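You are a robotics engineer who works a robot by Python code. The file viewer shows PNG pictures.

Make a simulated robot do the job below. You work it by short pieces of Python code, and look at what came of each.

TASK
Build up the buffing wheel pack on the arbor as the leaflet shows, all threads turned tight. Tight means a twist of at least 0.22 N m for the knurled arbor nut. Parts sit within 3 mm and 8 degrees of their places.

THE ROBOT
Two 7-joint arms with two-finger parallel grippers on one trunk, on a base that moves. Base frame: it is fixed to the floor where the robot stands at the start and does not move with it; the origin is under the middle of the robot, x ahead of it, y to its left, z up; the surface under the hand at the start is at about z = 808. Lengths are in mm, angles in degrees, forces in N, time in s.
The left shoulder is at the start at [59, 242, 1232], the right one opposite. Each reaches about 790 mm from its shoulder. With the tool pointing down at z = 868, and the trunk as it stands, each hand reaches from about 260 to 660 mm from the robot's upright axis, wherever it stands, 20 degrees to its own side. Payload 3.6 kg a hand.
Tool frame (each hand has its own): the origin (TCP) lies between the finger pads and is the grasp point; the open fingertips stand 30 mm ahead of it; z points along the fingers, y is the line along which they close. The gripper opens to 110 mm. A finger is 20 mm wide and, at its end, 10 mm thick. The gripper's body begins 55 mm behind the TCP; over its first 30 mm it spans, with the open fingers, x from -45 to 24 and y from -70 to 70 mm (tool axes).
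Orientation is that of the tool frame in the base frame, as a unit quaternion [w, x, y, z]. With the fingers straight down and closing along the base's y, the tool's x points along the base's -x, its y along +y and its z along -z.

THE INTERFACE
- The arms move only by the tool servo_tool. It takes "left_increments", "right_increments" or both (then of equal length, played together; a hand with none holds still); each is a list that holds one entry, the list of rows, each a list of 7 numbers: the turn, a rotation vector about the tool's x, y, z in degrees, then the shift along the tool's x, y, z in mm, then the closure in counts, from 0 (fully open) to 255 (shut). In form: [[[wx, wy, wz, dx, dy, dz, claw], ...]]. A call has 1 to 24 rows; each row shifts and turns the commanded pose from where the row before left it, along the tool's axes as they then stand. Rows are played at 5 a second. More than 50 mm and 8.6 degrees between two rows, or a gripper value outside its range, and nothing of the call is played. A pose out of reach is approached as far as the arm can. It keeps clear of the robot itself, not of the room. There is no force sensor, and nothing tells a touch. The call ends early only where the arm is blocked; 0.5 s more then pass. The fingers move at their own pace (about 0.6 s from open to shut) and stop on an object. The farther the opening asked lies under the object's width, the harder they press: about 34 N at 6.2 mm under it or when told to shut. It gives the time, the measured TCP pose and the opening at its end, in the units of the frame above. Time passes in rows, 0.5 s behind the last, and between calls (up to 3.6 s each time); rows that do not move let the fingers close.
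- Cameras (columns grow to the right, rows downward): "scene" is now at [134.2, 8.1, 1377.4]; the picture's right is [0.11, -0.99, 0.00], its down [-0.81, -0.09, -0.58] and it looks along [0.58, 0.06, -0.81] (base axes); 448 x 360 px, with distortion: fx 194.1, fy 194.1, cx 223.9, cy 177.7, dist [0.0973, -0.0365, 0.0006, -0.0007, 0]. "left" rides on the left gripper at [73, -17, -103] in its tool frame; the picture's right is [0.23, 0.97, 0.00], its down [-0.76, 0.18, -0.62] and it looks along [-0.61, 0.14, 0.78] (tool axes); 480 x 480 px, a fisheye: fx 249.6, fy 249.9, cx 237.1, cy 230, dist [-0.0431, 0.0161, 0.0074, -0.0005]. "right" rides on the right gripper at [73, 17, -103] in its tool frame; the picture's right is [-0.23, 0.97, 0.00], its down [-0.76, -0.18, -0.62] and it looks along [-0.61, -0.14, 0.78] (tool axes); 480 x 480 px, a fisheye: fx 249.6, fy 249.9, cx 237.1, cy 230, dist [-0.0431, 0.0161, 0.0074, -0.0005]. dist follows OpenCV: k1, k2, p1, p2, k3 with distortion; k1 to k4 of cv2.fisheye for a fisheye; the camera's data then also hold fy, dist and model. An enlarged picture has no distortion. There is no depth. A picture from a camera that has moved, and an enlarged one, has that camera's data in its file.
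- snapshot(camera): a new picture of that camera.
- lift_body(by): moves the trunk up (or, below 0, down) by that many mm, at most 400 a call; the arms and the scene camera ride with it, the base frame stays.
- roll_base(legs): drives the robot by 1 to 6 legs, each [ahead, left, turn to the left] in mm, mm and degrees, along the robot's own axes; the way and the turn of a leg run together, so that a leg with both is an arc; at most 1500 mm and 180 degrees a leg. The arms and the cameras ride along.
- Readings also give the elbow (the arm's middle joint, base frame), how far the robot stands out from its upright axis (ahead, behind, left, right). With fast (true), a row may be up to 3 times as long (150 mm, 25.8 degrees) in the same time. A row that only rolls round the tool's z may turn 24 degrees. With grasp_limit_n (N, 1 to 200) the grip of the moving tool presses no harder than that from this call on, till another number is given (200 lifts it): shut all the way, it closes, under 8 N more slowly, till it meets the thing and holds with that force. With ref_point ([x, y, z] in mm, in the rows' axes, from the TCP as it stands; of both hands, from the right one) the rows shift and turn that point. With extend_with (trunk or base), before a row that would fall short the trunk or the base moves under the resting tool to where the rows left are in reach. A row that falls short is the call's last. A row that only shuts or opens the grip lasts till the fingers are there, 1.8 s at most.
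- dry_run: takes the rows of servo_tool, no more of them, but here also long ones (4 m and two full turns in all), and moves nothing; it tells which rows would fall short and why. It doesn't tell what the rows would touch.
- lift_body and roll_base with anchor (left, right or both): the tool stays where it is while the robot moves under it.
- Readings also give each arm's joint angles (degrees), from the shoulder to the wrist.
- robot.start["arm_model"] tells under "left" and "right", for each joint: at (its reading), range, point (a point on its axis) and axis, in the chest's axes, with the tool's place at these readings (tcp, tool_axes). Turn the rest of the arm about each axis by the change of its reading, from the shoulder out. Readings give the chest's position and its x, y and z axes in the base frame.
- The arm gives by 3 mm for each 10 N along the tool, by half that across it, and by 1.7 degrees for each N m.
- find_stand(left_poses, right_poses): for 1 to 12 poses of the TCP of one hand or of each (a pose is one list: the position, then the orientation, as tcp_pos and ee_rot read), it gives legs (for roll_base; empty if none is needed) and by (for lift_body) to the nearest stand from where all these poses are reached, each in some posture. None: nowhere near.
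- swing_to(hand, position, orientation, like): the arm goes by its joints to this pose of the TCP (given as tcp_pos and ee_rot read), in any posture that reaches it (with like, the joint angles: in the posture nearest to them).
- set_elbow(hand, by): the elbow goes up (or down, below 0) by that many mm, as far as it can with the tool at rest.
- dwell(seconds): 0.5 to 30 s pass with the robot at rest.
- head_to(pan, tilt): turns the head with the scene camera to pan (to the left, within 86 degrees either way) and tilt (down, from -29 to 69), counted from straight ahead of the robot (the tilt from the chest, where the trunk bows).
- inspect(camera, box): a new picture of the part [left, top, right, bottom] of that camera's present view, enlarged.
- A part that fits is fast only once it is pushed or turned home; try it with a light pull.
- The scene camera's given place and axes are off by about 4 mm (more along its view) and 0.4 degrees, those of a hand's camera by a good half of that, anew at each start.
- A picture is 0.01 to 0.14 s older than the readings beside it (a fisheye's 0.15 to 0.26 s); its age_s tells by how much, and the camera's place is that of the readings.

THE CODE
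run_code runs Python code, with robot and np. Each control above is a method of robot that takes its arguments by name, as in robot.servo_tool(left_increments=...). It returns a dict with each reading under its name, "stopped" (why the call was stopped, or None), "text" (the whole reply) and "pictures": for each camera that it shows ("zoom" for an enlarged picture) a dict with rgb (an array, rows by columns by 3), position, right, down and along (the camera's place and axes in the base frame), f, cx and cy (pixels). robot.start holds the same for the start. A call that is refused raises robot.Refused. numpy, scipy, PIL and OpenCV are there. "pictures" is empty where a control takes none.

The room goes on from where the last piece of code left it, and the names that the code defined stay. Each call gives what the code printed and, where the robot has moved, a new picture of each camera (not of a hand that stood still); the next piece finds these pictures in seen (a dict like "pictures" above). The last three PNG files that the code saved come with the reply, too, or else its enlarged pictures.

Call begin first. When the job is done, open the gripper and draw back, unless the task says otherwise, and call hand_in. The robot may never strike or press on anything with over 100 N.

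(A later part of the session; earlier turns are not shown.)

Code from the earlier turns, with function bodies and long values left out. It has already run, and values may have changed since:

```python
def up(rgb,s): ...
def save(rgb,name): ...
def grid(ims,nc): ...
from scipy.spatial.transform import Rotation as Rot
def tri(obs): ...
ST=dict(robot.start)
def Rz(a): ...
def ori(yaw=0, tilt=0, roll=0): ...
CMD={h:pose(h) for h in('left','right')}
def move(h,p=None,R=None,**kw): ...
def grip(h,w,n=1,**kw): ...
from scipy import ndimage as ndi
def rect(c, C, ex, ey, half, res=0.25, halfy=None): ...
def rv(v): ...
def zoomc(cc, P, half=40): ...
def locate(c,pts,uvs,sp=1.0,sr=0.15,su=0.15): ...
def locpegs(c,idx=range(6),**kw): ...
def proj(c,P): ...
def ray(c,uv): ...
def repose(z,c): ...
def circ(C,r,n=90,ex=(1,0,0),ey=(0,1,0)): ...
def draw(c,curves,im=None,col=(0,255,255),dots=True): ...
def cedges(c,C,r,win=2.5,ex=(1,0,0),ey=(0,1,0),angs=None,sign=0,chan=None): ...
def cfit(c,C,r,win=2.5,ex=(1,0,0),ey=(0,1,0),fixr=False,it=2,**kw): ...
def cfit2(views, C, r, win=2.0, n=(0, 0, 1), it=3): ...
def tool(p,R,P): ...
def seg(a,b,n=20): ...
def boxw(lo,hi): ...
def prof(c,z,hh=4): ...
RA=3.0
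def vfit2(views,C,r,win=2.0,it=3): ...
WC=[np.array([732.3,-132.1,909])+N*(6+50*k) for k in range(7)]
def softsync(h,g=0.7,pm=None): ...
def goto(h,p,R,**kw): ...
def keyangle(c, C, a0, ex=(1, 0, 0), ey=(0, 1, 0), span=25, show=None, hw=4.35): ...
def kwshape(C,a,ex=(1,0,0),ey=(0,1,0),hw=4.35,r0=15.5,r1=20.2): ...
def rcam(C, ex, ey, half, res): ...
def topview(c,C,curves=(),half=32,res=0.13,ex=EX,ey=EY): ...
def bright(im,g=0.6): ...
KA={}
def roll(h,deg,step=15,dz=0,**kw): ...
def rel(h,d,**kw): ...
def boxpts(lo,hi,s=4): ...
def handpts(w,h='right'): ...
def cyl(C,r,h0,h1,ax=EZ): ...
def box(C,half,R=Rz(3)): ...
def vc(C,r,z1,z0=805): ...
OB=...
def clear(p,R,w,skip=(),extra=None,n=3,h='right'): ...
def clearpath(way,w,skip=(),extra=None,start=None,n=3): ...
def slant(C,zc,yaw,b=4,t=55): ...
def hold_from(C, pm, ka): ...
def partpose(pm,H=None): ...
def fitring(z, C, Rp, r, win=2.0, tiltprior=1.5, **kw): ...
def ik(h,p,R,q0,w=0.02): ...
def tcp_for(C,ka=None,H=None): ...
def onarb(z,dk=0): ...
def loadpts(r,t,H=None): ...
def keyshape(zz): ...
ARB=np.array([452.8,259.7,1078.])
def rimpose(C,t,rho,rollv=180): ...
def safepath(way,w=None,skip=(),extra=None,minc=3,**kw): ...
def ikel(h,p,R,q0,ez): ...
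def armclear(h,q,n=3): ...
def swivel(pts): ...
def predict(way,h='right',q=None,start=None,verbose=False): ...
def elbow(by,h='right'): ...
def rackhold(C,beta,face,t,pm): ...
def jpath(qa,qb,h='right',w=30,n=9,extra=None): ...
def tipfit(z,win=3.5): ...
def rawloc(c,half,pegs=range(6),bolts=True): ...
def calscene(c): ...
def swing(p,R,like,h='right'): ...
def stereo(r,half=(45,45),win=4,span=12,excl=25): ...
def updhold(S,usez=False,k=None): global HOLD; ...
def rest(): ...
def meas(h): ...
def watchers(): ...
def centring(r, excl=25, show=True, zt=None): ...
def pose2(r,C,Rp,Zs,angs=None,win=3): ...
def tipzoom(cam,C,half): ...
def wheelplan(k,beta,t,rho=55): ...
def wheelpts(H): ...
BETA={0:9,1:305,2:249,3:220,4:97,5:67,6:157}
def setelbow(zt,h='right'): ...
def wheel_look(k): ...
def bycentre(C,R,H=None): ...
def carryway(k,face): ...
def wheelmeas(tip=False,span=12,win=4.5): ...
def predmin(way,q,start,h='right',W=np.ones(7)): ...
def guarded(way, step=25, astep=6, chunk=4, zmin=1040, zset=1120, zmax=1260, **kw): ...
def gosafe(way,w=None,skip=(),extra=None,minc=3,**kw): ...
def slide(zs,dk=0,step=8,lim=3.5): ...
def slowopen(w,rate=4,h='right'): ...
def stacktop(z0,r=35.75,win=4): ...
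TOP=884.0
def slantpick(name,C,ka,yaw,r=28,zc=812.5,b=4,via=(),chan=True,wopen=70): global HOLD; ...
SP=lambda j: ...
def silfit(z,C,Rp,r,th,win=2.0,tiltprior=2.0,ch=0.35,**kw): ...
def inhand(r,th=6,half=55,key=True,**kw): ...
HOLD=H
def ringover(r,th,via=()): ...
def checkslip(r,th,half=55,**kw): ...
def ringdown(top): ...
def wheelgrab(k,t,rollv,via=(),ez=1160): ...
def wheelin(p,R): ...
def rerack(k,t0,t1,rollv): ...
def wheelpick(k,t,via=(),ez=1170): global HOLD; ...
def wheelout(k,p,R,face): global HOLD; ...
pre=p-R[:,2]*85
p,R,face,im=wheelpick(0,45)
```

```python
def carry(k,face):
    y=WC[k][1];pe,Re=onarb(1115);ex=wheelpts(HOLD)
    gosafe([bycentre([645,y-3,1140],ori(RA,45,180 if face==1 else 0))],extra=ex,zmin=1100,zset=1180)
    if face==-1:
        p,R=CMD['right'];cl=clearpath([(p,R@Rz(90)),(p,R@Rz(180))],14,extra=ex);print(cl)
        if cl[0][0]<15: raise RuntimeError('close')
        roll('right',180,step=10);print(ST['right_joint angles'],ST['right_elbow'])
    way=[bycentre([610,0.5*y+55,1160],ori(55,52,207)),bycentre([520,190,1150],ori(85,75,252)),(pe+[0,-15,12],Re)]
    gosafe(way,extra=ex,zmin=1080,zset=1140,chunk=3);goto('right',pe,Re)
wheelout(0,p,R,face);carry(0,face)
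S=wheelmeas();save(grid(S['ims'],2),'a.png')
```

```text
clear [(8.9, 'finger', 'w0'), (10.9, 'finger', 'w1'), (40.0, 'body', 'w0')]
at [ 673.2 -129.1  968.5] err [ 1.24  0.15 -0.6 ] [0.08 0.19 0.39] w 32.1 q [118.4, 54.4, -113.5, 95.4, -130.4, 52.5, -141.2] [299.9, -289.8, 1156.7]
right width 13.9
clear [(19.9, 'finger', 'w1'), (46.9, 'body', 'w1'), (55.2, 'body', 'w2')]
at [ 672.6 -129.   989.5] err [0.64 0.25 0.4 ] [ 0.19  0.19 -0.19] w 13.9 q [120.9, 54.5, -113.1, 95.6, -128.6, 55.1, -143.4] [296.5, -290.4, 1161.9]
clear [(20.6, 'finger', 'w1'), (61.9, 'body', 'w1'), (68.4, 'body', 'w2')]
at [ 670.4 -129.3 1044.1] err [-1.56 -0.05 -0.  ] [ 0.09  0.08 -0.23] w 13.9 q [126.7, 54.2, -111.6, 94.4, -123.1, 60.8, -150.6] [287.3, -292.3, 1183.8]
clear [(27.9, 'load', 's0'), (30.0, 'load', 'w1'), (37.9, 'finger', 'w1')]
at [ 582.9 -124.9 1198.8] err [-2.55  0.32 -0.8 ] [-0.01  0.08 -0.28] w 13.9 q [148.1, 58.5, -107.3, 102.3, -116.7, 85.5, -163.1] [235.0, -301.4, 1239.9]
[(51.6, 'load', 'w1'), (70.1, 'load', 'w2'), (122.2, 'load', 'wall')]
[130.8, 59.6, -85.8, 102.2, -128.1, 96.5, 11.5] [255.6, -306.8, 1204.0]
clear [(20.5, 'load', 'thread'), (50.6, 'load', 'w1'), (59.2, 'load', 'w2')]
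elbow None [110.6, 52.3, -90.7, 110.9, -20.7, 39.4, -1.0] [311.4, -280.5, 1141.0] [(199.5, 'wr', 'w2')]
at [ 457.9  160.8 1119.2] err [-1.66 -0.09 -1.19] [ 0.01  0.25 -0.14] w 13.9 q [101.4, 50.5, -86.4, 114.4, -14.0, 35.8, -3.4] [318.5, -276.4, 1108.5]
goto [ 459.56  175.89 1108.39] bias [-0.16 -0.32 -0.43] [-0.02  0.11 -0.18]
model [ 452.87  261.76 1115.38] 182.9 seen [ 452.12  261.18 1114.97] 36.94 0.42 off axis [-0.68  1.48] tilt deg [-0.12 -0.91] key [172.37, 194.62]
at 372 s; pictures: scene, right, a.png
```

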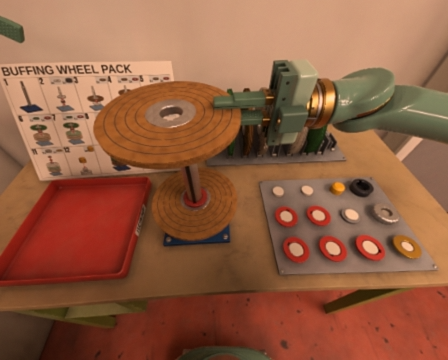

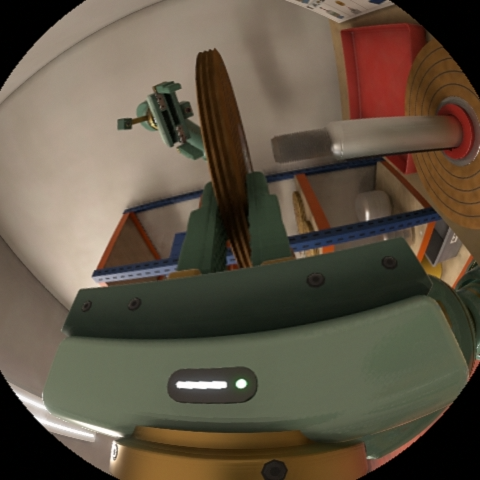

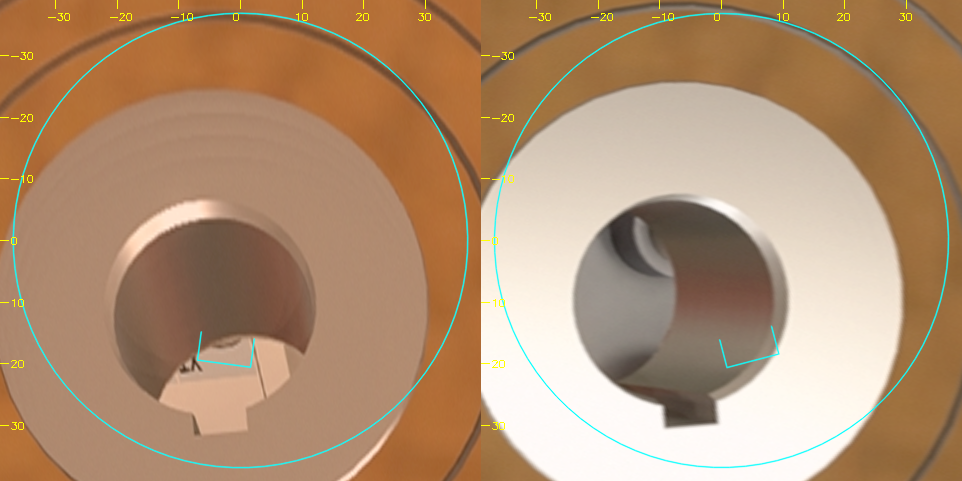

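```python
from scipy.signal import fftconvolve
def findhub(z,C,r=35.7,rng=22):
    res=0.5;im,A,B=rect(z,C,[1,0,0],[0,1,0],r+rng+3,res);I=np.log(im.astype(float)+10);valid=ndi.binary_erosion(im.sum(2)>0,iterations=5)
    gx=ndi.gaussian_filter(I,(1.2,1.2,0),order=(0,1,0));gy=ndi.gaussian_filter(I,(1.2,1.2,0),order=(1,0,0))
    J=((gx+1j*gy)**2).sum(2);J=J/(np.abs(J)+3e-4)*valid
    a=np.arange(-r-2,r+2.01,res);X,Y=np.meshgrid(a,a);K=np.exp(-((np.hypot(X,Y)-r)/0.7)**2)*np.exp(-2j*np.arctan2(Y,X))
    Sx=fftconvolve(J,K,mode='same').real*(np.hypot(A,B)<rng);i=np.unravel_index(Sx.argmax(),Sx.shape)
    return np.array(C)+[A[i],B[i],0],Sx.max()/np.abs(K).sum()
def wheelmeas(tip=False,span=14,win=3):
    s,l=watchers();c,pm=meas('right');C,Rp=partpose(pm)
    Zs=[(tipzoom if tip else zoomc)(cam,C,40) for cam in(s,l)]
    F=[findhub(z,C) for z in Zs];C0=tri([(z,proj(z,f[0])[0]) for z,f in zip(Zs,F)]);print('hub',C0,[round(f[1],2) for f in F])
    C2,r2,q=cfit2([(z,{}) for z in Zs],C0[0],35.7,win,it=4);k0=np.degrees(np.arctan2(Rp[1,0],Rp[0,0]))%360
    C3,R3,q3=pose2(r2,C2,Rp,Zs,win=1.2);ks=[];ims=[]
    for z in Zs:
        Cz,rz,qz=cfit(z,C2,r2,1.0);k=keyangle(z,Cz,k0,span=span);ks.append(round(float(k),2))
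        ims.append(bright(topview(z,Cz,[kwshape(Cz,k),circ(Cz,rz)],half=39,res=39/240),0.8))
    print('model',C,round(k0,1),'seen',C2,r2,round(q,2),'off axis',C2[:2]-ARB[:2],'tilt deg',np.degrees(R3[:2,2]),'key',ks)
    good=abs(r2-35.7)<0.5 and q>0.5 and abs(ks[0]-ks[1])<2 and abs(C2[2]-C[2])<3.5
    return dict(C=C2,r=r2,k=ks,pm=pm,ims=ims,z=Zs,Cm=C,Rp=Rp,k0=k0,good=good)
S=wheelmeas();save(grid(S['ims'],2),'a.png');print(S['good'],S['pm'][1].T@(S['C']-S['pm'][0]),HOLD[0])
```

```text
hub (array([ 442.61,  266.71, 1114.1 ]), array([0.1, 0.1])) [np.float64(0.97), np.float64(0.99)]
model [ 452.87  261.76 1115.38] 182.9 seen [ 442.55  266.33 1114.22] 35.74 0.76 off axis [-10.25   6.63] tilt deg [-0.22  0.38] key [184.87, 184.87]
True [-9.69 -5.86 89.43] [ 0.24 -7.   84.05]
at 372 s; pictures: a.png
```

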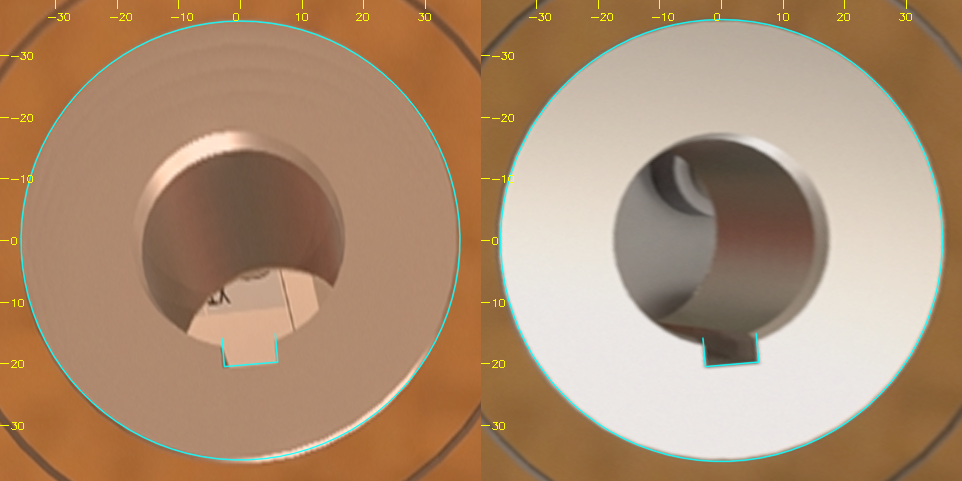

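```python
def wheelthread(S):
    if not S['good']: raise RuntimeError('measure')
    updhold(S);softsync('right',pm=S['pm']);gosafe([onarb(1104)],extra=wheelpts(HOLD),astep=4,zmin=1030,zset=1100)
    S=wheelmeas(span=6)
    if not S['good'] or np.linalg.norm(S['C']-S['Cm'])>3.5: raise RuntimeError('measure 2')
    updhold(S);softsync('right',pm=S['pm']);move('right',*onarb(1098),quiet=True);move('right',*onarb(1078),step=7,quiet=True)
    S=wheelmeas(tip=True,span=6);save(grid(S['ims'],2),'a.png')
    if not S['good'] or np.linalg.norm(S['C']-S['Cm'])>3.5: raise RuntimeError('measure 3')
    updhold(S);softsync('right',pm=S['pm'])
    return slide([1060,1045,1038,1034,1030,1026,1020],step=4,lim=3)
ok=wheelthread(S)
```

```text
clear [(27.6, 'load', 'thread'), (43.9, 'finger', 'thread'), (64.1, 'load', 'leaflet')]
at [ 466.5  168.2 1096.1] err [-0.31 -2.62 -1.31] [ 0.02 -0.4   0.4 ] w 13.9 q [97.6, 48.9, -86.2, 113.4, -14.5, 33.4, -5.9] [326.1, -266.7, 1092.5]
hub (array([ 452.55,  259.43, 1102.15]), array([0.01, 0.01])) [np.float64(0.96), np.float64(0.99)]
model [ 451.28  258.39 1102.75] 183.4 seen [ 452.47  259.07 1102.21] 35.79 0.63 off axis [-0.33 -0.63] tilt deg [-0.69  0.2 ] key [183.42, 182.67]
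hub (array([ 452.39,  260.48, 1077.11]), array([0.18, 0.18])) [np.float64(0.97), np.float64(0.99)]
model [ 453.23  260.31 1078.28] 183.0 seen [ 452.19  260.04 1077.11] 35.78 0.88 off axis [-0.61  0.34] tilt deg [-0.15  0.07] key [183.52, 183.52]
1060 [-0.66  0.22 -0.72] [-0.24  0.08  0.04] 13.9 1067.9
1045 [ 1.44 -0.08  0.08] [-0.23  0.   -0.04] 13.9 1058.4
1038 [ 0.44 -1.48  0.08] [-0.24  0.08  0.04] 13.9 1052.4
1034 [-0.16 -1.08  0.38] [-0.23  0.   -0.04] 13.9 1052.7
1030 [ 0.64 -0.68  1.08] [-0.23  0.    0.12] 13.9 1048.9
1026 [-0.16 -0.48  1.08] [-0.16  0.16  0.28] 13.9 1044.4
1020 [ 1.44 -0.58  0.48] [-0.15  0.08  0.2 ] 13.9 1042.3
at 381 s; pictures: scene, right, a.png
```

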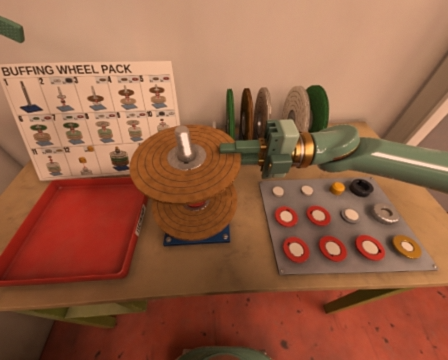

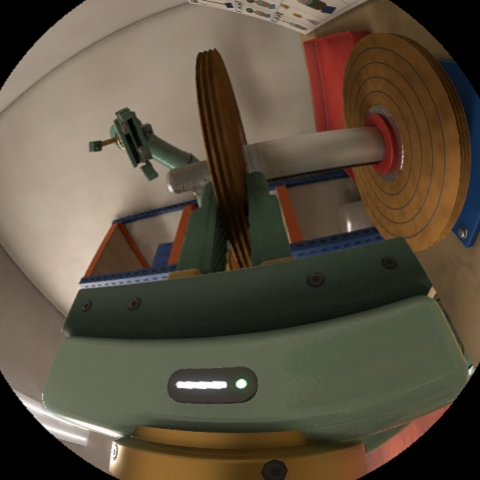

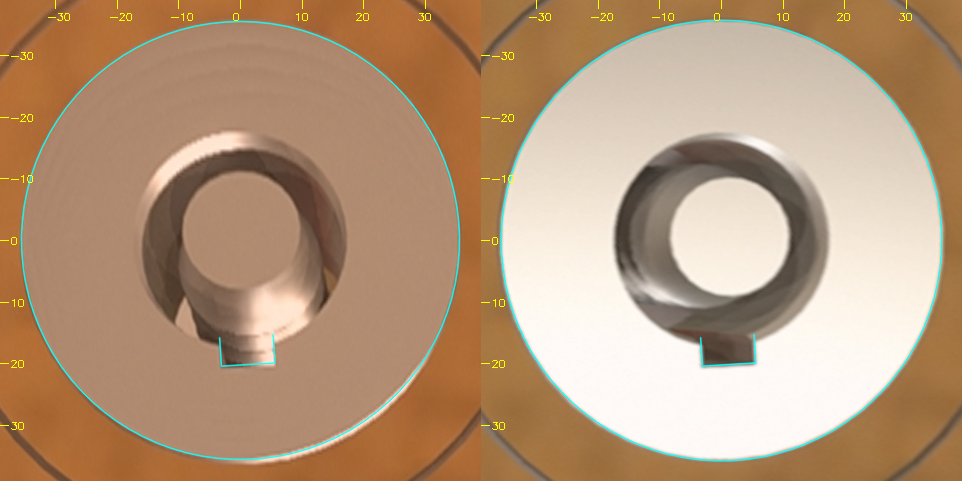

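```python
def wheeldown():
    global TOP
    zt=TOP+3+16+10+7;zs=list(np.arange(995,zt+10,-25))+[zt]
    print('release at',zt,clear(*onarb(zt),20))
    if not slide(zs,lim=4): raise RuntimeError('blocked')
    c,pm=meas('right');softsync('right',pm=pm);p,R=onarb(zt);move('right',p,R,quiet=True)
    slowopen(20,7);rho=HOLD[0][2]-30;d1=max(0,100-rho-25)
    gosafe([(p-R[:,2]*d1,R)],step=6,zmin=950,minc=1,chunk=8)
    slowopen(31,4)
    gosafe([(p-R[:,2]*(100-rho+12),R)],step=6,zmin=950,minc=1,chunk=12)
    c,pm=meas('right');z=zoomc(c,[ARB[0],ARB[1],TOP+5],75)
    gosafe([(p-R[:,2]*(100-rho+30)+[0,0,60],R)],zmin=1000,zset=1080)
    C,ims=stacktop(TOP+20)
    TOP+=20;OB['stack']=vc(ARB,100,TOP+0.5,870);OB.pop('sp',None)
    return grid(ims+[z['rgb']],3)
save(wheeldown(),'a.png')
```

```text
release at 920.0 [(2.9, 'finger', 'stack'), (24.4, 'finger', 'a_fl'), (27.8, 'body', 'r0')]
995.0 [ 1.64  0.02 -0.82] [-0.07  0.08 -0.12] 13.9 1026.2
970.0 [ 0.14 -0.18  1.18] [-0.07  0.09  0.2 ] 13.9 1009.2
945.0 [ 0.34 -0.18  0.08] [-0.23  0.   -0.04] 13.9 997.2
920.0 [-0.36 -0.88  2.38] [0.01 0.17 0.12] 13.9 983.2
width 21.2
clear [(2.3, 'finger', 'stack'), (27.5, 'body', 'r0'), (27.9, 'finger', 'a_fl')]
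at [466.6 156.1 912.4] err [-0.55  0.88 -1.09] [-0.56 -0.01 -0.2 ] w 20.7 q [72.4, 46.0, -86.0, 101.9, -18.8, 42.2, -32.2] [303.4, -255.3, 993.8]
width 31.2
clear [(3.3, 'finger', 'stack'), (27.5, 'body', 'r0'), (32.3, 'body', 'peg')]
at [468.4 116.1 913.3] err [-0.45 -2.16 -0.35] [-0.07  0.   -0.2 ] w 31.1 q [71.6, 51.0, -84.8, 101.5, -19.9, 48.7, -34.7] [288.0, -275.5, 999.8]
clear [(20.3, 'finger', 'stack'), (37.5, 'body', 'r0'), (42.3, 'body', 'peg')]
at [469.2  99.2 973.8] err [-0.48 -1.08  0.07] [-0.23 -0.08 -0.12] w 31.1 q [78.2, 56.3, -83.4, 107.2, -20.1, 48.5, -26.4] [281.5, -297.8, 1031.1]
stack top [452.69 259.52 902.9 ] 35.68 0.62
at 393 s; pictures: scene, right, a.png
```

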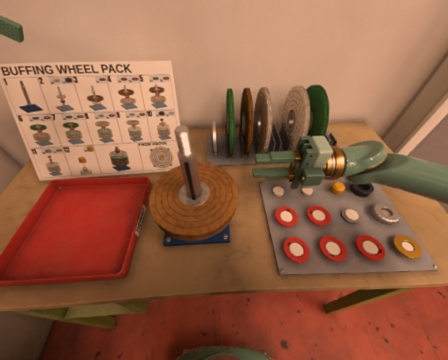

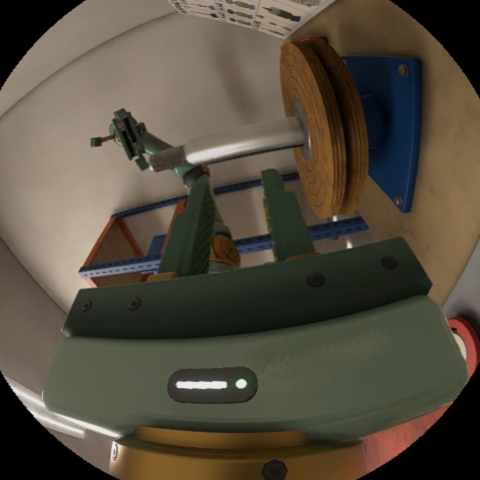

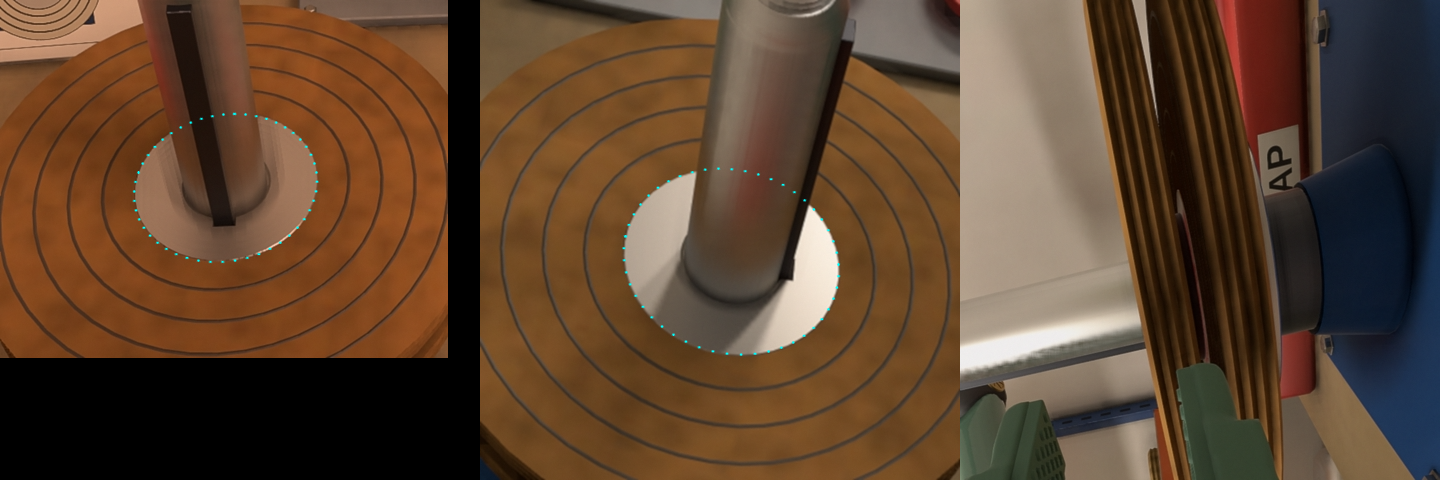

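```python
im=slantpick('r4',SP(4),KA[4],70,via=[([440,30,1000],ori(88,65,215))]);save(im,'a.png');print(np.degrees(np.arctan2(*onarb(1000)[1][1::-1,2])))
```

```text
right width 70.2
clear [(15.9, 'finger', 'r4'), (19.9, 'finger', 'r1'), (28.2, 'finger', 'plate')]
at [355.5 -68.6 861.7] err [ 0.28 -1.95 -1.15] [ 0.15 -0.15 -0.19] w 70.2 q [78.3, 95.7, -98.1, 133.8, -66.4, 30.7, -75.6] [92.5, -361.9, 1107.1]
ring [360.27 -54.21 822.17] 28.03 0.88 key 147.25
[(4.2, 'finger', 'plate'), (6.4, 'finger', 'r4'), (7.5, 'finger', 'table')]
right at [356.  -67.7 838. ] err [ 0.34 -0.82 -0.85] [-0.02  0.36  0.33] w 70.2
right width 54.8
inhand shift [-0.17 -0.14  0.31] tilt [-0.83  1.47] normal deg [-1.7   0.08] q 0.94 key -0.25
hold [-5.16 -0.11 20.92]
108.13842657907347
at 406 s; pictures: scene, right, a.png
```

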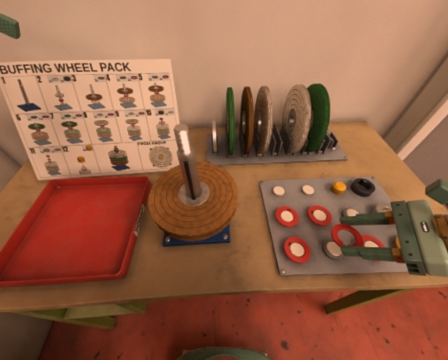

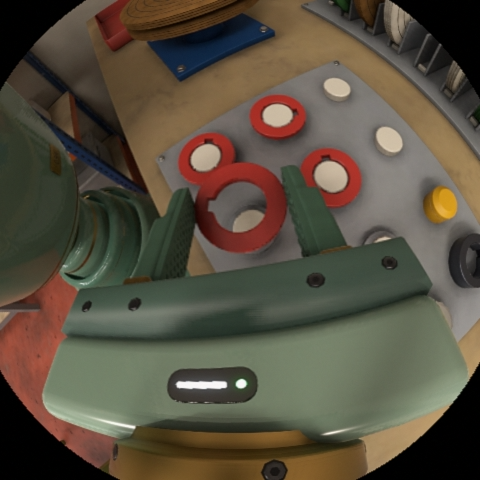

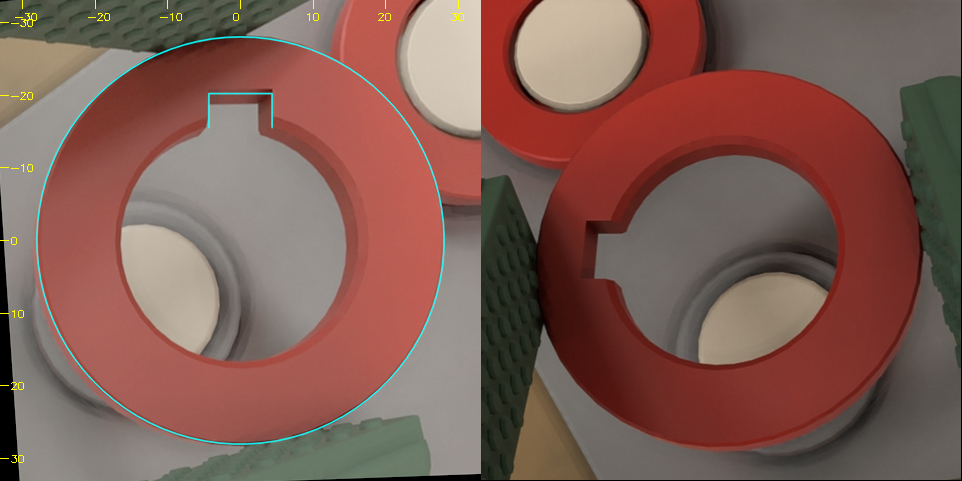

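```python
def placespacer():
    im=ringover(28,6)
    ok=slide([1050,1036,1030,1026,1022,1017,1010],step=4,lim=3)
    im2=checkslip(28,6);save(grid([im,im2],2),'a.png')
    if not ok: raise RuntimeError('blocked')
    save(ringdown(TOP),'b.png');OB['sp']=vc(ARB,28,TOP+6)
placespacer()
```

```text
clear [(16.5, 'load', 'thread'), (19.5, 'finger', 'thread'), (60.7, 'finger', 'shaft')]
Traceback (most recent call last):
  File "code96", line 3, in placespacer
    im=ringover(28,6)
  File "code86", line 4, in ringover
    gosafe(list(via)+[(np.array([p0[0],min(p0[1]+60,60),1020]),R0),(p+[0,-110,20],R),(p+[0,0,8],R),(p,R)],extra=ex,step=35,zmin=1060,zset=1130)
    ~~~~~~^^^^^^^^^^^^^^^^^^^^^^^^^^^^^^^^^^^^^^^^^^^^^^^^^^^^^^^^^^^^^^^^^^^^^^^^^^^^^^^^^^^^^^^^^^^^^^^^^^^^^^^^^^^^^^^^^^^^^^^^^^^^^^^^^^^^^
  File "code79", line 28, in gosafe
    guarded(way,**kw)
    ~~~~~~~^^^^^^^^^^
  File "code79", line 19, in guarded
    if 'every row is in reach' not in t: raise RuntimeError(t)
                                         ^^^^^^^^^^^^^^^^^^^^^
RuntimeError: right hand would fall short: row 3, 4 (row 3: joint 4 at its end (1 is at the shoulder); short by 31.0 mm and 0.0 degrees; the last pose is in reach with the trunk moved by 50.0 mm; with extend_with the robot looks for a place from which the rows are in reach)
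at 406 s; pictures: scene
```

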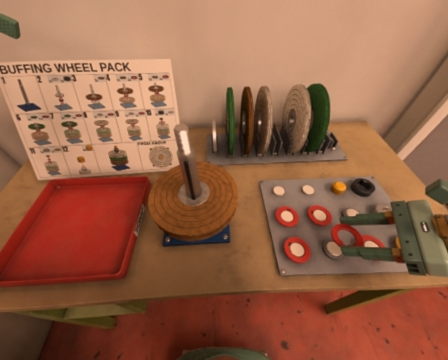

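```python
def ringover(r,th,via=()):
    p,R=onarb(1094+th);ex=loadpts(r,th);p0,R0=CMD['right']
    Rm=R0@Rot.from_rotvec(0.6*Rot.from_matrix(R0.T@R).as_rotvec()).as_matrix()
    gosafe(list(via)+[(np.array([max(p0[0],455),min(p0[1]+50,40),1010]),Rm),(p+[0,-110,20],R),(p+[0,0,8],R),(p,R)],extra=ex,step=35,zmin=1060,zset=1130)
    goto('right',*onarb(1088+th));move('right',*onarb(1078),step=8,quiet=True)
    c,pm=meas('right');z=zoomc(c,ARB,50);Cp,Rp=partpose(pm);T,_,q=cfit(z,ARB,9.47,3,fixr=True,it=3)
    print('tip',T,round(q,2),'part',Cp,'off',(Cp-T)[:2])
    if q<0.6 or np.linalg.norm(T-ARB)>3: raise RuntimeError('tip')
    softsync('right',g=0.85,pm=(pm[0]+(ARB-T)*0.7,pm[1]))
    return topview(z,ARB,[circ(T,9.47)],half=32,res=32/240)
placespacer()
```

```text
clear [(16.5, 'load', 'thread'), (19.5, 'finger', 'thread'), (59.0, 'finger', 'r4')]
at [ 457.8  246.9 1114.5] err [ 0.62 -0.51 -2.65] [-0.21  0.2   0.05] w 54.8 q [110.0, 23.0, -76.2, 94.0, -73.1, 75.8, -56.8] [393.8, -145.4, 1153.0]
goto [ 457.18  247.41 1111.15] bias [ 0.    1.13 -0.85] [-0.22  0.33  0.25]
tip [ 451.95  259.58 1078.  ] 1.0 part [ 453.75  259.23 1077.33] off [ 1.8  -0.36]
1050 [-2.18  0.39 -0.45] [ 0.38 -0.12 -0.24] 54.8 1124.5
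1036 [-0.48 -0.51 -0.85] [ 0.38 -0.12 -0.24] 54.8 1115.8
1030 [-0.48  0.29  1.25] [ 0.38 -0.12 -0.24] 54.8 1114.9
1026 [-1.28  0.29  0.95] [ 0.38 -0.12 -0.24] 54.8 1111.3
1022 [-2.48  1.49  0.45] [ 0.38 -0.12 -0.24] 54.8 1109.3
1017 [-1.78  0.49 -0.95] [ 0.38 -0.12 -0.24] 54.8 1102.7
1010 [-2.28 -0.11  0.65] [ 0.33 -0.01 -0.11] 54.8 1102.0
release at 915.4669232583561 [(-0.0, 'finger', 'stack'), (14.3, 'finger', 'key'), (18.2, 'finger', 'shaft')]
985.0 [-0.88 -0.71  0.85] [ 0.33 -0.01 -0.11] 54.8 1088.0
955.0 [-1.58  0.29  0.25] [ 0.33 -0.01 -0.11] 54.8 1075.2
921.5 [ 0.12  1.09 -0.02] [ 0.26 -0.03 -0.28] 54.8 1055.8
915.5 [-0.48  1.29  0.78] [ 0.26 -0.03 -0.28] 54.8 1056.0
right width 69.7
clear [(8.3, 'finger', 'stack'), (13.8, 'finger', 'key'), (17.7, 'finger', 'shaft')]
at [ 480.   178.  1007.4] err [-0.41  0.98 -0.93] [ 0.11 -0.04 -0.12] w 69.7 q [99.3, 35.3, -80.9, 99.6, -73.9, 72.3, -69.3] [369.8, -208.2, 1094.0]
at 429 s; pictures: scene, right, a.png, b.png
```

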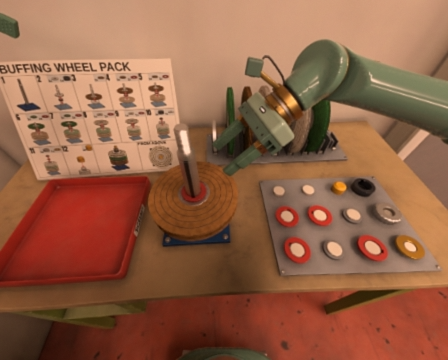

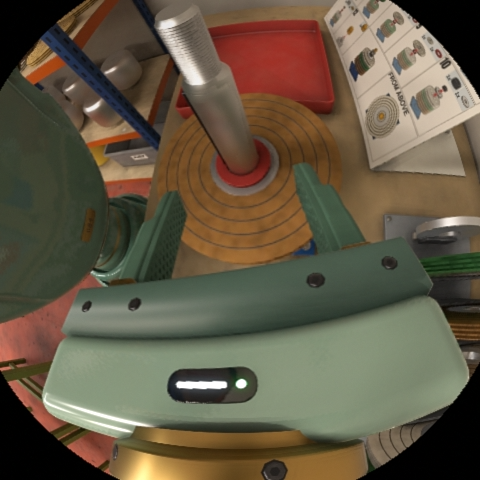

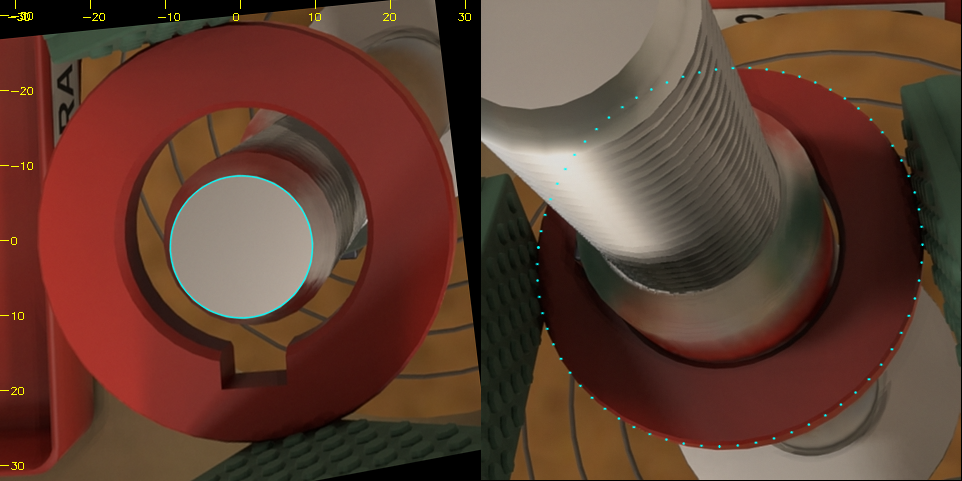

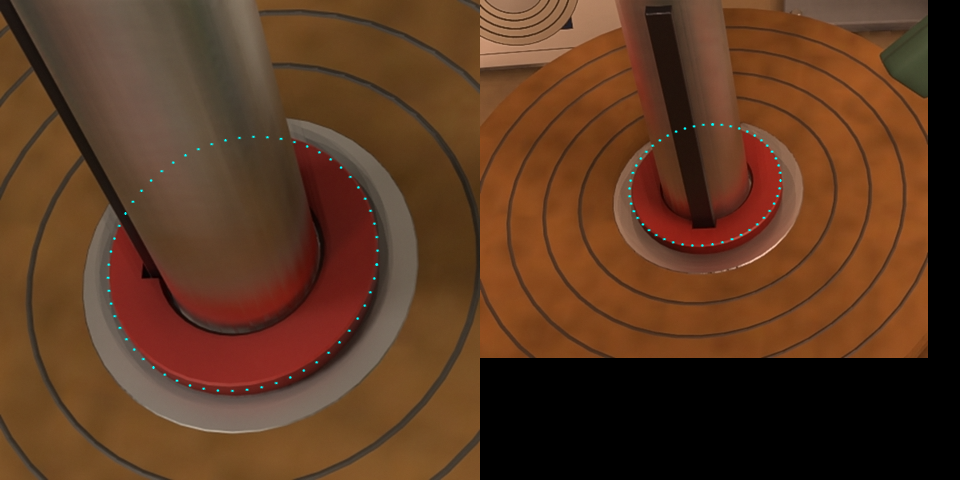

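```python
grip('right',32)
p,R=rimpose(WC[5],46,55,180);pre=p-R[:,2]*90
gosafe([([530,110,1060],ori(70,45,180)),(pre+[0,-20,0],R)],zmin=1100,zset=1180)
print(clearpath([(CMD['right'][0],R@Rz(-90)),(CMD['right'][0],R@Rz(-179))],32));roll('right',-180);print(ST['right_joint angles'])
p,R,im=wheelgrab(5,46,0,ez=1190);save(up(im,1.4),'a.png')
```

```text
right width 32.0
clear [(45.8, 'finger', 'w4'), (45.8, 'finger', 'w5'), (48.7, 'finger', 'shaft')]
at [ 592.    96.5 1030.9] err [-1.19 -0.46  0.33] [-0.03 -0.16 -0.28] w 32.0 q [118.9, 30.8, -99.8, 111.5, -150.4, 90.2, 58.2] [371.4, -186.7, 1186.5]
[(45.8, 'finger', 'w4'), (45.8, 'finger', 'w5'), (57.7, 'finger', 'w6')]
[144.7, 20.1, -130.2, 111.7, -129.2, 60.3, -97.6]
clear [(19.2, 'finger', 'w5'), (24.0, 'finger', 'w4'), (24.0, 'finger', 'w6')]
at [ 611.   116.1 1010.8] err [-2.3  -1.92 -0.31] [ 0.13 -0.05 -0.08] w 32.0 q [140.1, 15.7, -129.8, 105.7, -130.1, 59.6, -96.6] [355.0, -117.2, 1278.7]
elbow None [120.6, 25.1, -106.4, 105.5, -147.4, 82.6, -115.9] [377.4, -157.5, 1196.6] [(99.2, 'wr', 'thread')]
goto [ 613.3   118.02 1011.11] bias [-2.61  0.25 -0.72] [ 0.15 -0.19 -0.05]
at 444 s; pictures: scene, right, a.png
```

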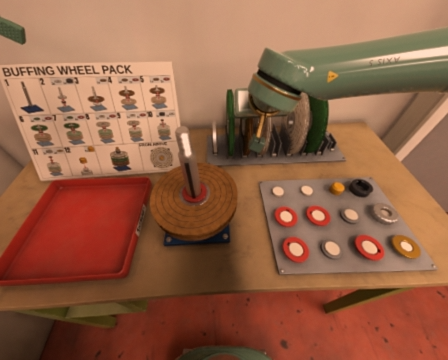

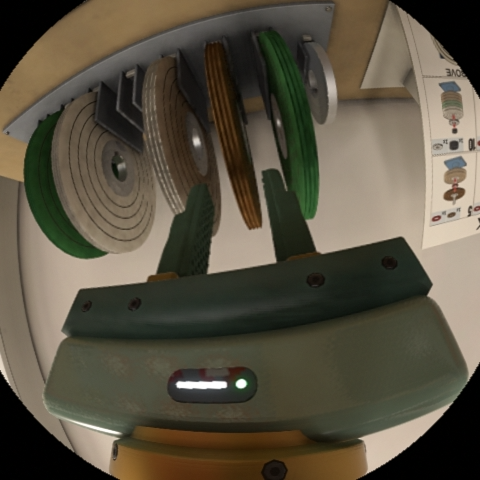

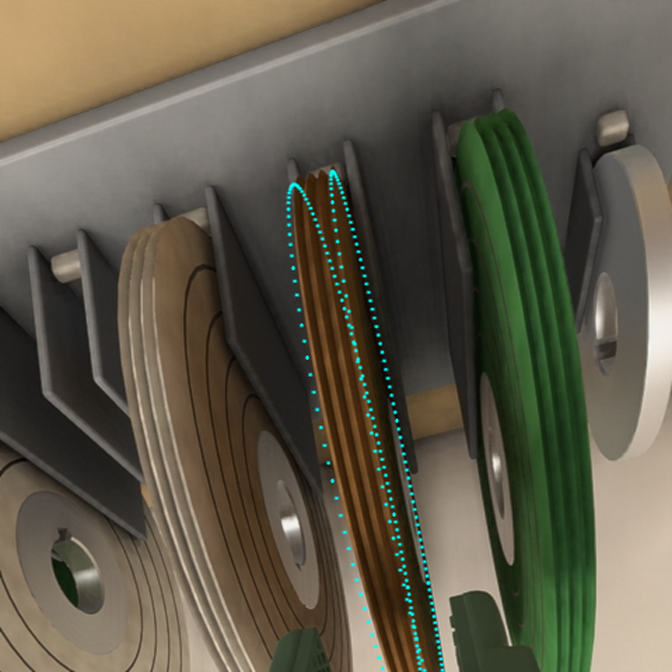

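```python
def heldview():
    c,pm=meas('right');H0=np.array([0,0,85.]);C=pm[0]+pm[1]@H0;R=pm[1];z=zoomc(c,C-R[:,2]*55+R[:,0]*55,100)
    return draw(z,[circ(C+R[:,1]*s,99,150,R[:,0],R[:,2]) for s in(-6,6)])
pm=wheelin(p,R);i0=heldview();rerack(5,46,27,0);print(BETA)
p,R,face,im=wheelpick(5,44,ez=1190)
pm=wheelin(p,R);i1=heldview();HOLD=rackhold(WC[5],BETA[5],face,14,pm);del OB['w5']
gosafe([(p+[0,0,20],R)],step=6);i2=heldview();gosafe([(p+[0,0,75],R)],step=14);i3=heldview()
save(grid([im,i0,i1,i2,i3],3),'a.png')
```

```text
clear [(8.7, 'finger', 'w5'), (10.9, 'finger', 'w6'), (11.0, 'finger', 'w4')]
at [657.6 119.3 966.8] err [-0.24 -1.05 -1.25] [ 0.13  0.06 -0.08] w 32.0 q [114.0, 21.6, -107.5, 93.8, -148.4, 74.9, -117.3] [392.7, -139.6, 1164.1]
right width 13.9
(array([ 115.,   14., -102.,   70., -121.,   82., -148.]), 1165, 1173)
clear [(20.0, 'finger', 'w4'), (20.0, 'finger', 'w6'), (42.8, 'body', 'w4')]
at [657.7 119.9 971.9] err [-0.14 -0.45 -0.15] [ 0.02  0.31 -0.13] w 13.9 q [114.5, 21.6, -107.2, 93.7, -147.5, 75.2, -118.0] [395.4, -142.9, 1164.9]
clear [(20.0, 'finger', 'w4'), (20.0, 'finger', 'w6'), (42.9, 'body', 'w4')]
at [679.9 121.2 989.1] err [-0.47 -0.33  0.36] [ 0.03 -0.07 -0.17] w 13.9 q [115.8, 14.0, -103.5, 70.3, -120.1, 81.4, -147.0] [401.3, -100.3, 1176.6]
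right at [679.6 121.  984.5] err [-0.77 -0.53 -0.24] [-0.    0.04 -0.05] w 13.9
width 31.7
clear [(8.7, 'finger', 'w5'), (11.0, 'finger', 'w4'), (11.3, 'finger', 'w6')]
at [ 650.4  118.9 1043.7] err [-0.04 -1.06  0.16] [ 0.01 -0.32 -0.05] w 31.7 q [122.9, 17.1, -102.7, 77.9, -118.2, 86.8, -146.2] [387.2, -115.6, 1212.2]
{0: 43, 1: 305, 2: 249, 3: 220, 4: 97, 5: 48, 6: 157}
psi 89.1 face -1
clear [(19.2, 'finger', 'w5'), (24.1, 'finger', 'w4'), (24.1, 'finger', 'w6')]
at [ 615.7  116.8 1014.7] err [-1.23 -1.4  -0.04] [-0.07 -0.05 -0.06] w 31.7 q [121.8, 24.7, -105.5, 103.1, -143.0, 82.4, -119.4] [378.5, -155.3, 1196.4]
goto [ 616.93  118.2  1014.74] bias [-0.87 -0.07  0.31] [-0.15 -0.06 -0.01]
clear [(8.8, 'finger', 'w5'), (11.1, 'finger', 'w4'), (11.1, 'finger', 'w6')]
at [659.9 118.1 968.8] err [-0.04 -2.36 -1.34] [-0.08  0.16 -0.06] w 31.7 q [114.9, 21.2, -106.8, 92.0, -144.5, 75.2, -120.6] [393.9, -138.7, 1161.3]
right width 13.9
clear [(20.1, 'finger', 'w4'), (20.1, 'finger', 'w6'), (47.0, 'body', 'w4')]
at [661.1 121.  990.4] err [1.16 0.54 0.26] [-0.12  0.05  0.04] w 13.7 q [117.1, 21.2, -106.0, 91.9, -142.3, 76.2, -122.5] [393.5, -137.8, 1175.2]
clear [(20.7, 'finger', 'w4'), (20.7, 'finger', 'w6'), (62.3, 'body', 'w4')]
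at [ 660.   119.3 1046.6] err [ 0.06 -1.16  1.46] [-0.12  0.05  0.04] w 13.7 q [122.7, 21.3, -104.0, 90.5, -136.2, 79.0, -128.2] [383.4, -139.4, 1204.2]
at 464 s; pictures: scene, right, a.png
```

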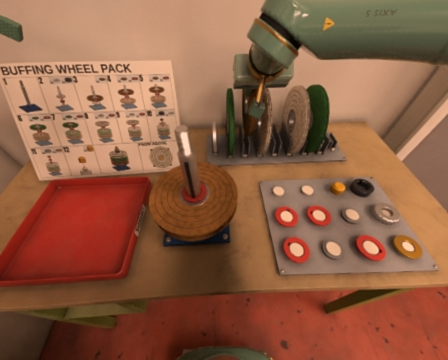

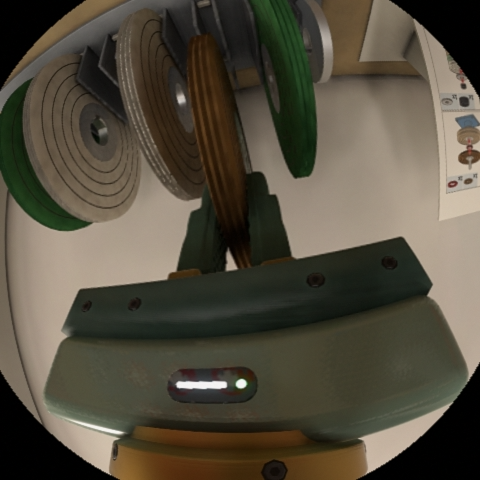

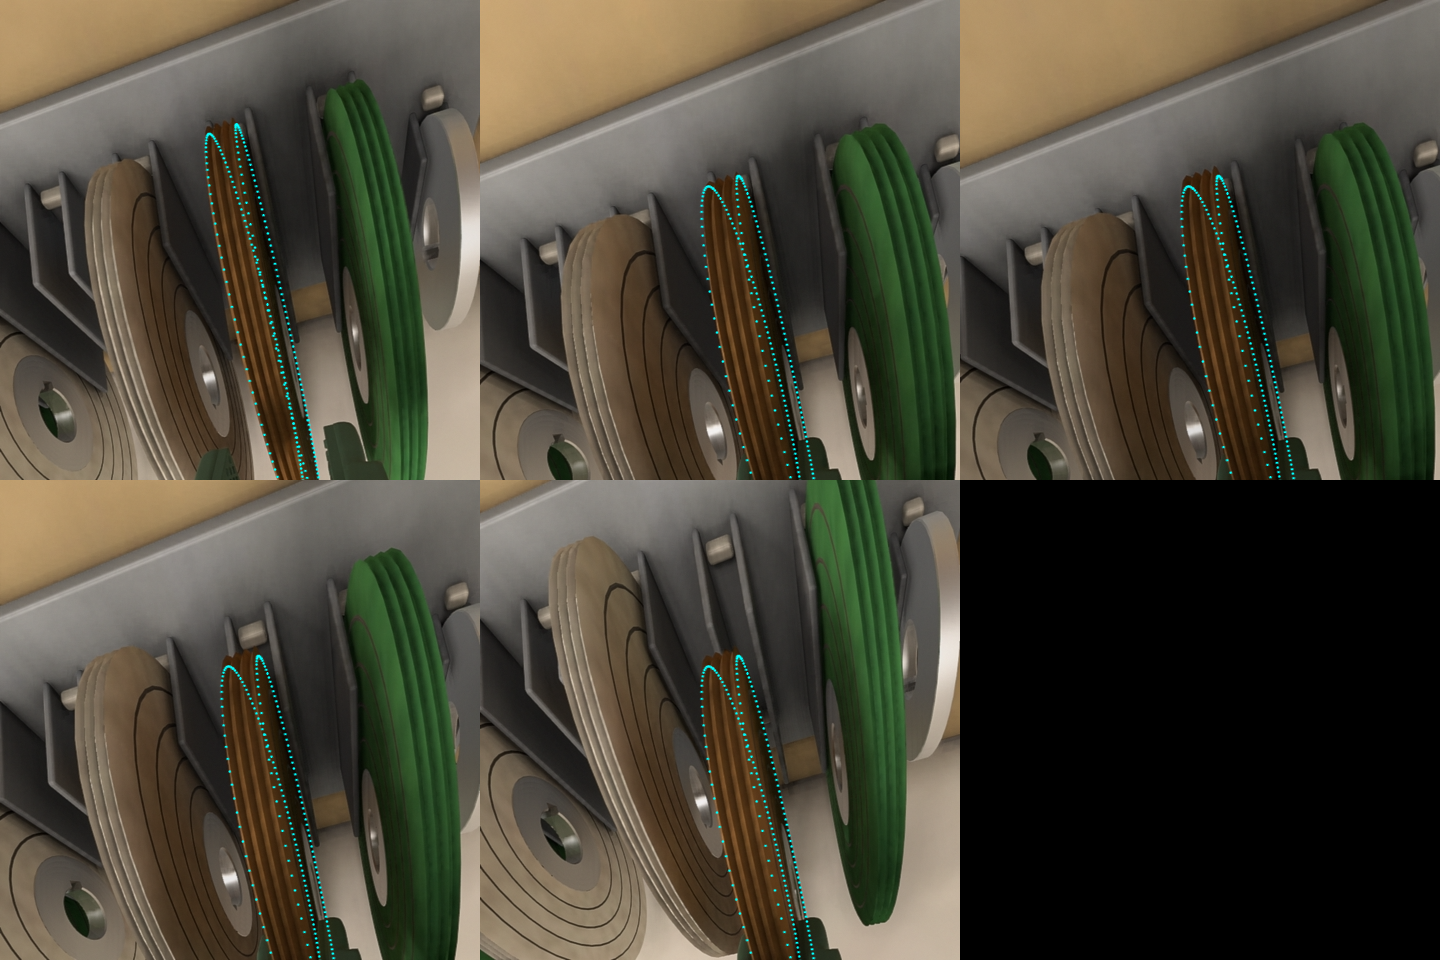

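```python
ex=wheelpts(HOLD);y=WC[5][1]
gosafe([bycentre([645,y-3,1140],ori(RA,45,0))],extra=ex,zmin=1100,zset=1180,step=20);i0=heldview()
p,R=CMD['right'];print(clearpath([(p,R@Rz(90)),(p,R@Rz(180))],14,extra=ex),ST['right_joint angles'])
roll('right',90,step=6);i1=heldview();roll('right',90,step=6);i2=heldview();print(ST['right_joint angles'],ST['right_elbow'],ST['right_width'])
save(grid([i0,i1,i2],3),'a.png')
```

```text
clear [(28.7, 'load', 's5'), (30.1, 'load', 'w6'), (36.5, 'load', 'w4')]
at [ 584.1  124.2 1198.8] err [-0.2  -0.18  0.1 ] [-0.21  0.18 -0.11] w 13.7 q [142.0, 22.7, -98.5, 94.9, -123.5, 93.2, -137.1] [331.9, -141.9, 1295.1]
[(47.7, 'load', 'w6'), (50.9, 'load', 'w4'), (96.4, 'load', 'leaflet')] [142.0, 22.7, -98.5, 94.9, -123.5, 93.2, -137.1]
[126.4, 22.6, -78.3, 95.2, -145.5, 113.1, 30.5] [372.0, -143.2, 1233.5] 13.7
at 476 s; pictures: scene, right, a.png
```

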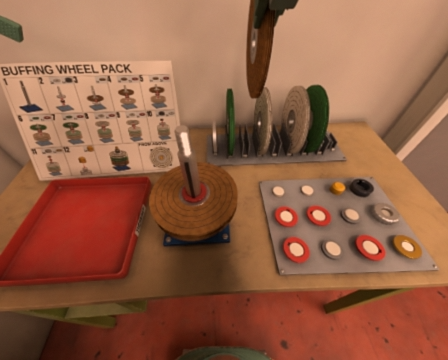

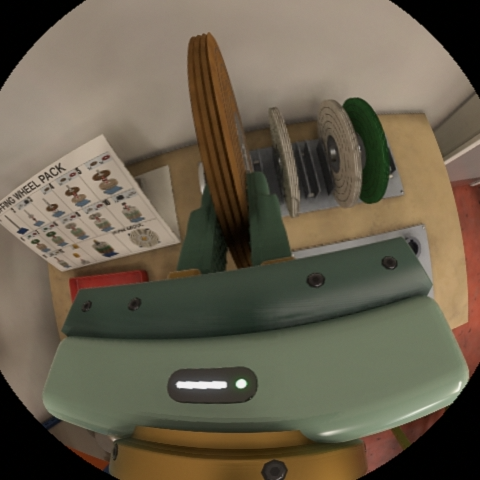

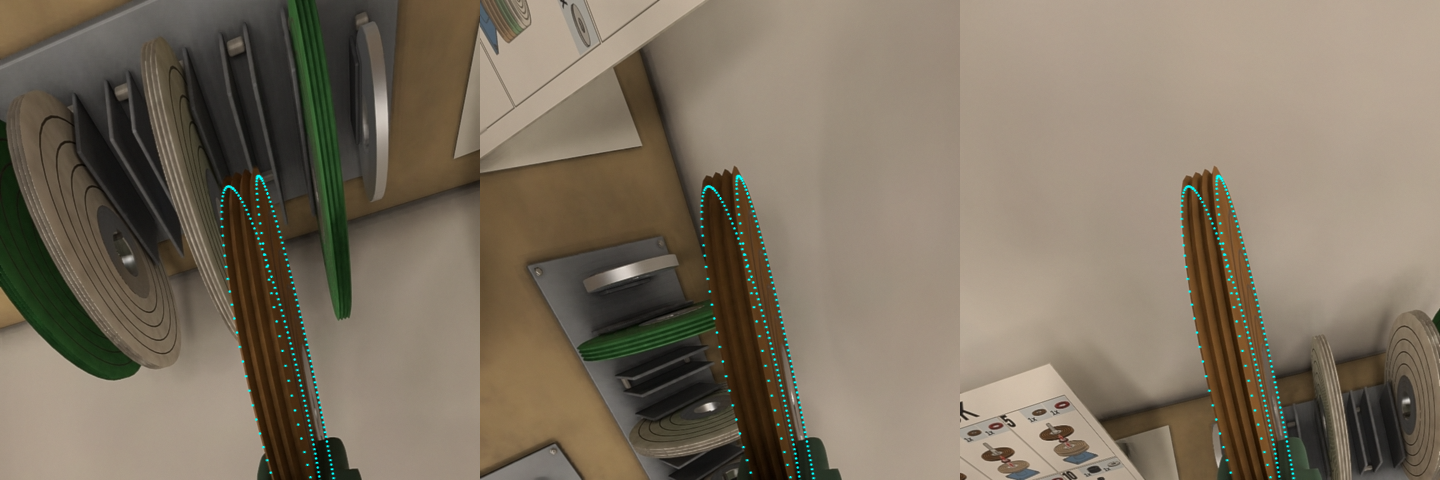

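```python
def carry2(k):
    y=WC[k][1];pe,Re=onarb(1115);ex=wheelpts(HOLD)
    way=[bycentre([610,0.5*y+55,1160],ori(55,52,207)),bycentre([520,190,1150],ori(85,75,252)),(pe+[0,-15,12],Re)]
    gosafe(way,extra=ex,zmin=1090,zset=1130,chunk=4,step=15,astep=3.5);goto('right',pe,Re)
carry2(5)
S=wheelmeas();save(grid(S['ims'],2),'b.png');print(S['good'],S['pm'][1].T@(S['C']-S['pm'][0]),HOLD[0])
```

```text
clear [(18.5, 'load', 'thread'), (50.4, 'load', 'w6'), (60.2, 'load', 'shaft')]
elbow None [104.2, 47.6, -61.9, 99.4, -80.4, 70.1, 14.2] [326.8, -265.3, 1130.3] [(250.8, 'wr', 'w2')]
elbow None [107.8, 53.3, -81.6, 109.1, -38.6, 42.7, 10.7] [306.5, -282.9, 1130.7] [(211.0, 'wr', 'w2')]
elbow None [106.1, 52.9, -92.6, 120.0, -2.1, 25.5, -9.0] [312.5, -283.9, 1124.0] [(175.8, 'wr', 'thread')]
at [ 451.9  160.9 1119.8] err [-0.85  0.43 -0.17] [ 0.14  0.24 -0.11] w 13.7 q [106.1, 52.9, -92.6, 120.0, -2.1, 25.5, -9.0] [312.5, -283.9, 1124.0]
goto [ 452.75  175.47 1107.97] bias [-2.12  0.28 -0.04] [ 0.18  0.12 -0.07]
hub (array([ 457.3 ,  259.11, 1115.06]), array([0.13, 0.13])) [np.float64(0.97), np.float64(0.99)]
model [ 453.93  260.21 1115.22] 183.0 seen [ 456.93  259.07 1115.01] 35.78 0.72 off axis [ 4.13 -0.63] tilt deg [-0.05  0.06] key [183.99, 184.49]
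True [ 1.81 -6.78 83.14] [-1.21 -7.   84.23]
at 492 s; pictures: scene, right, b.png
```

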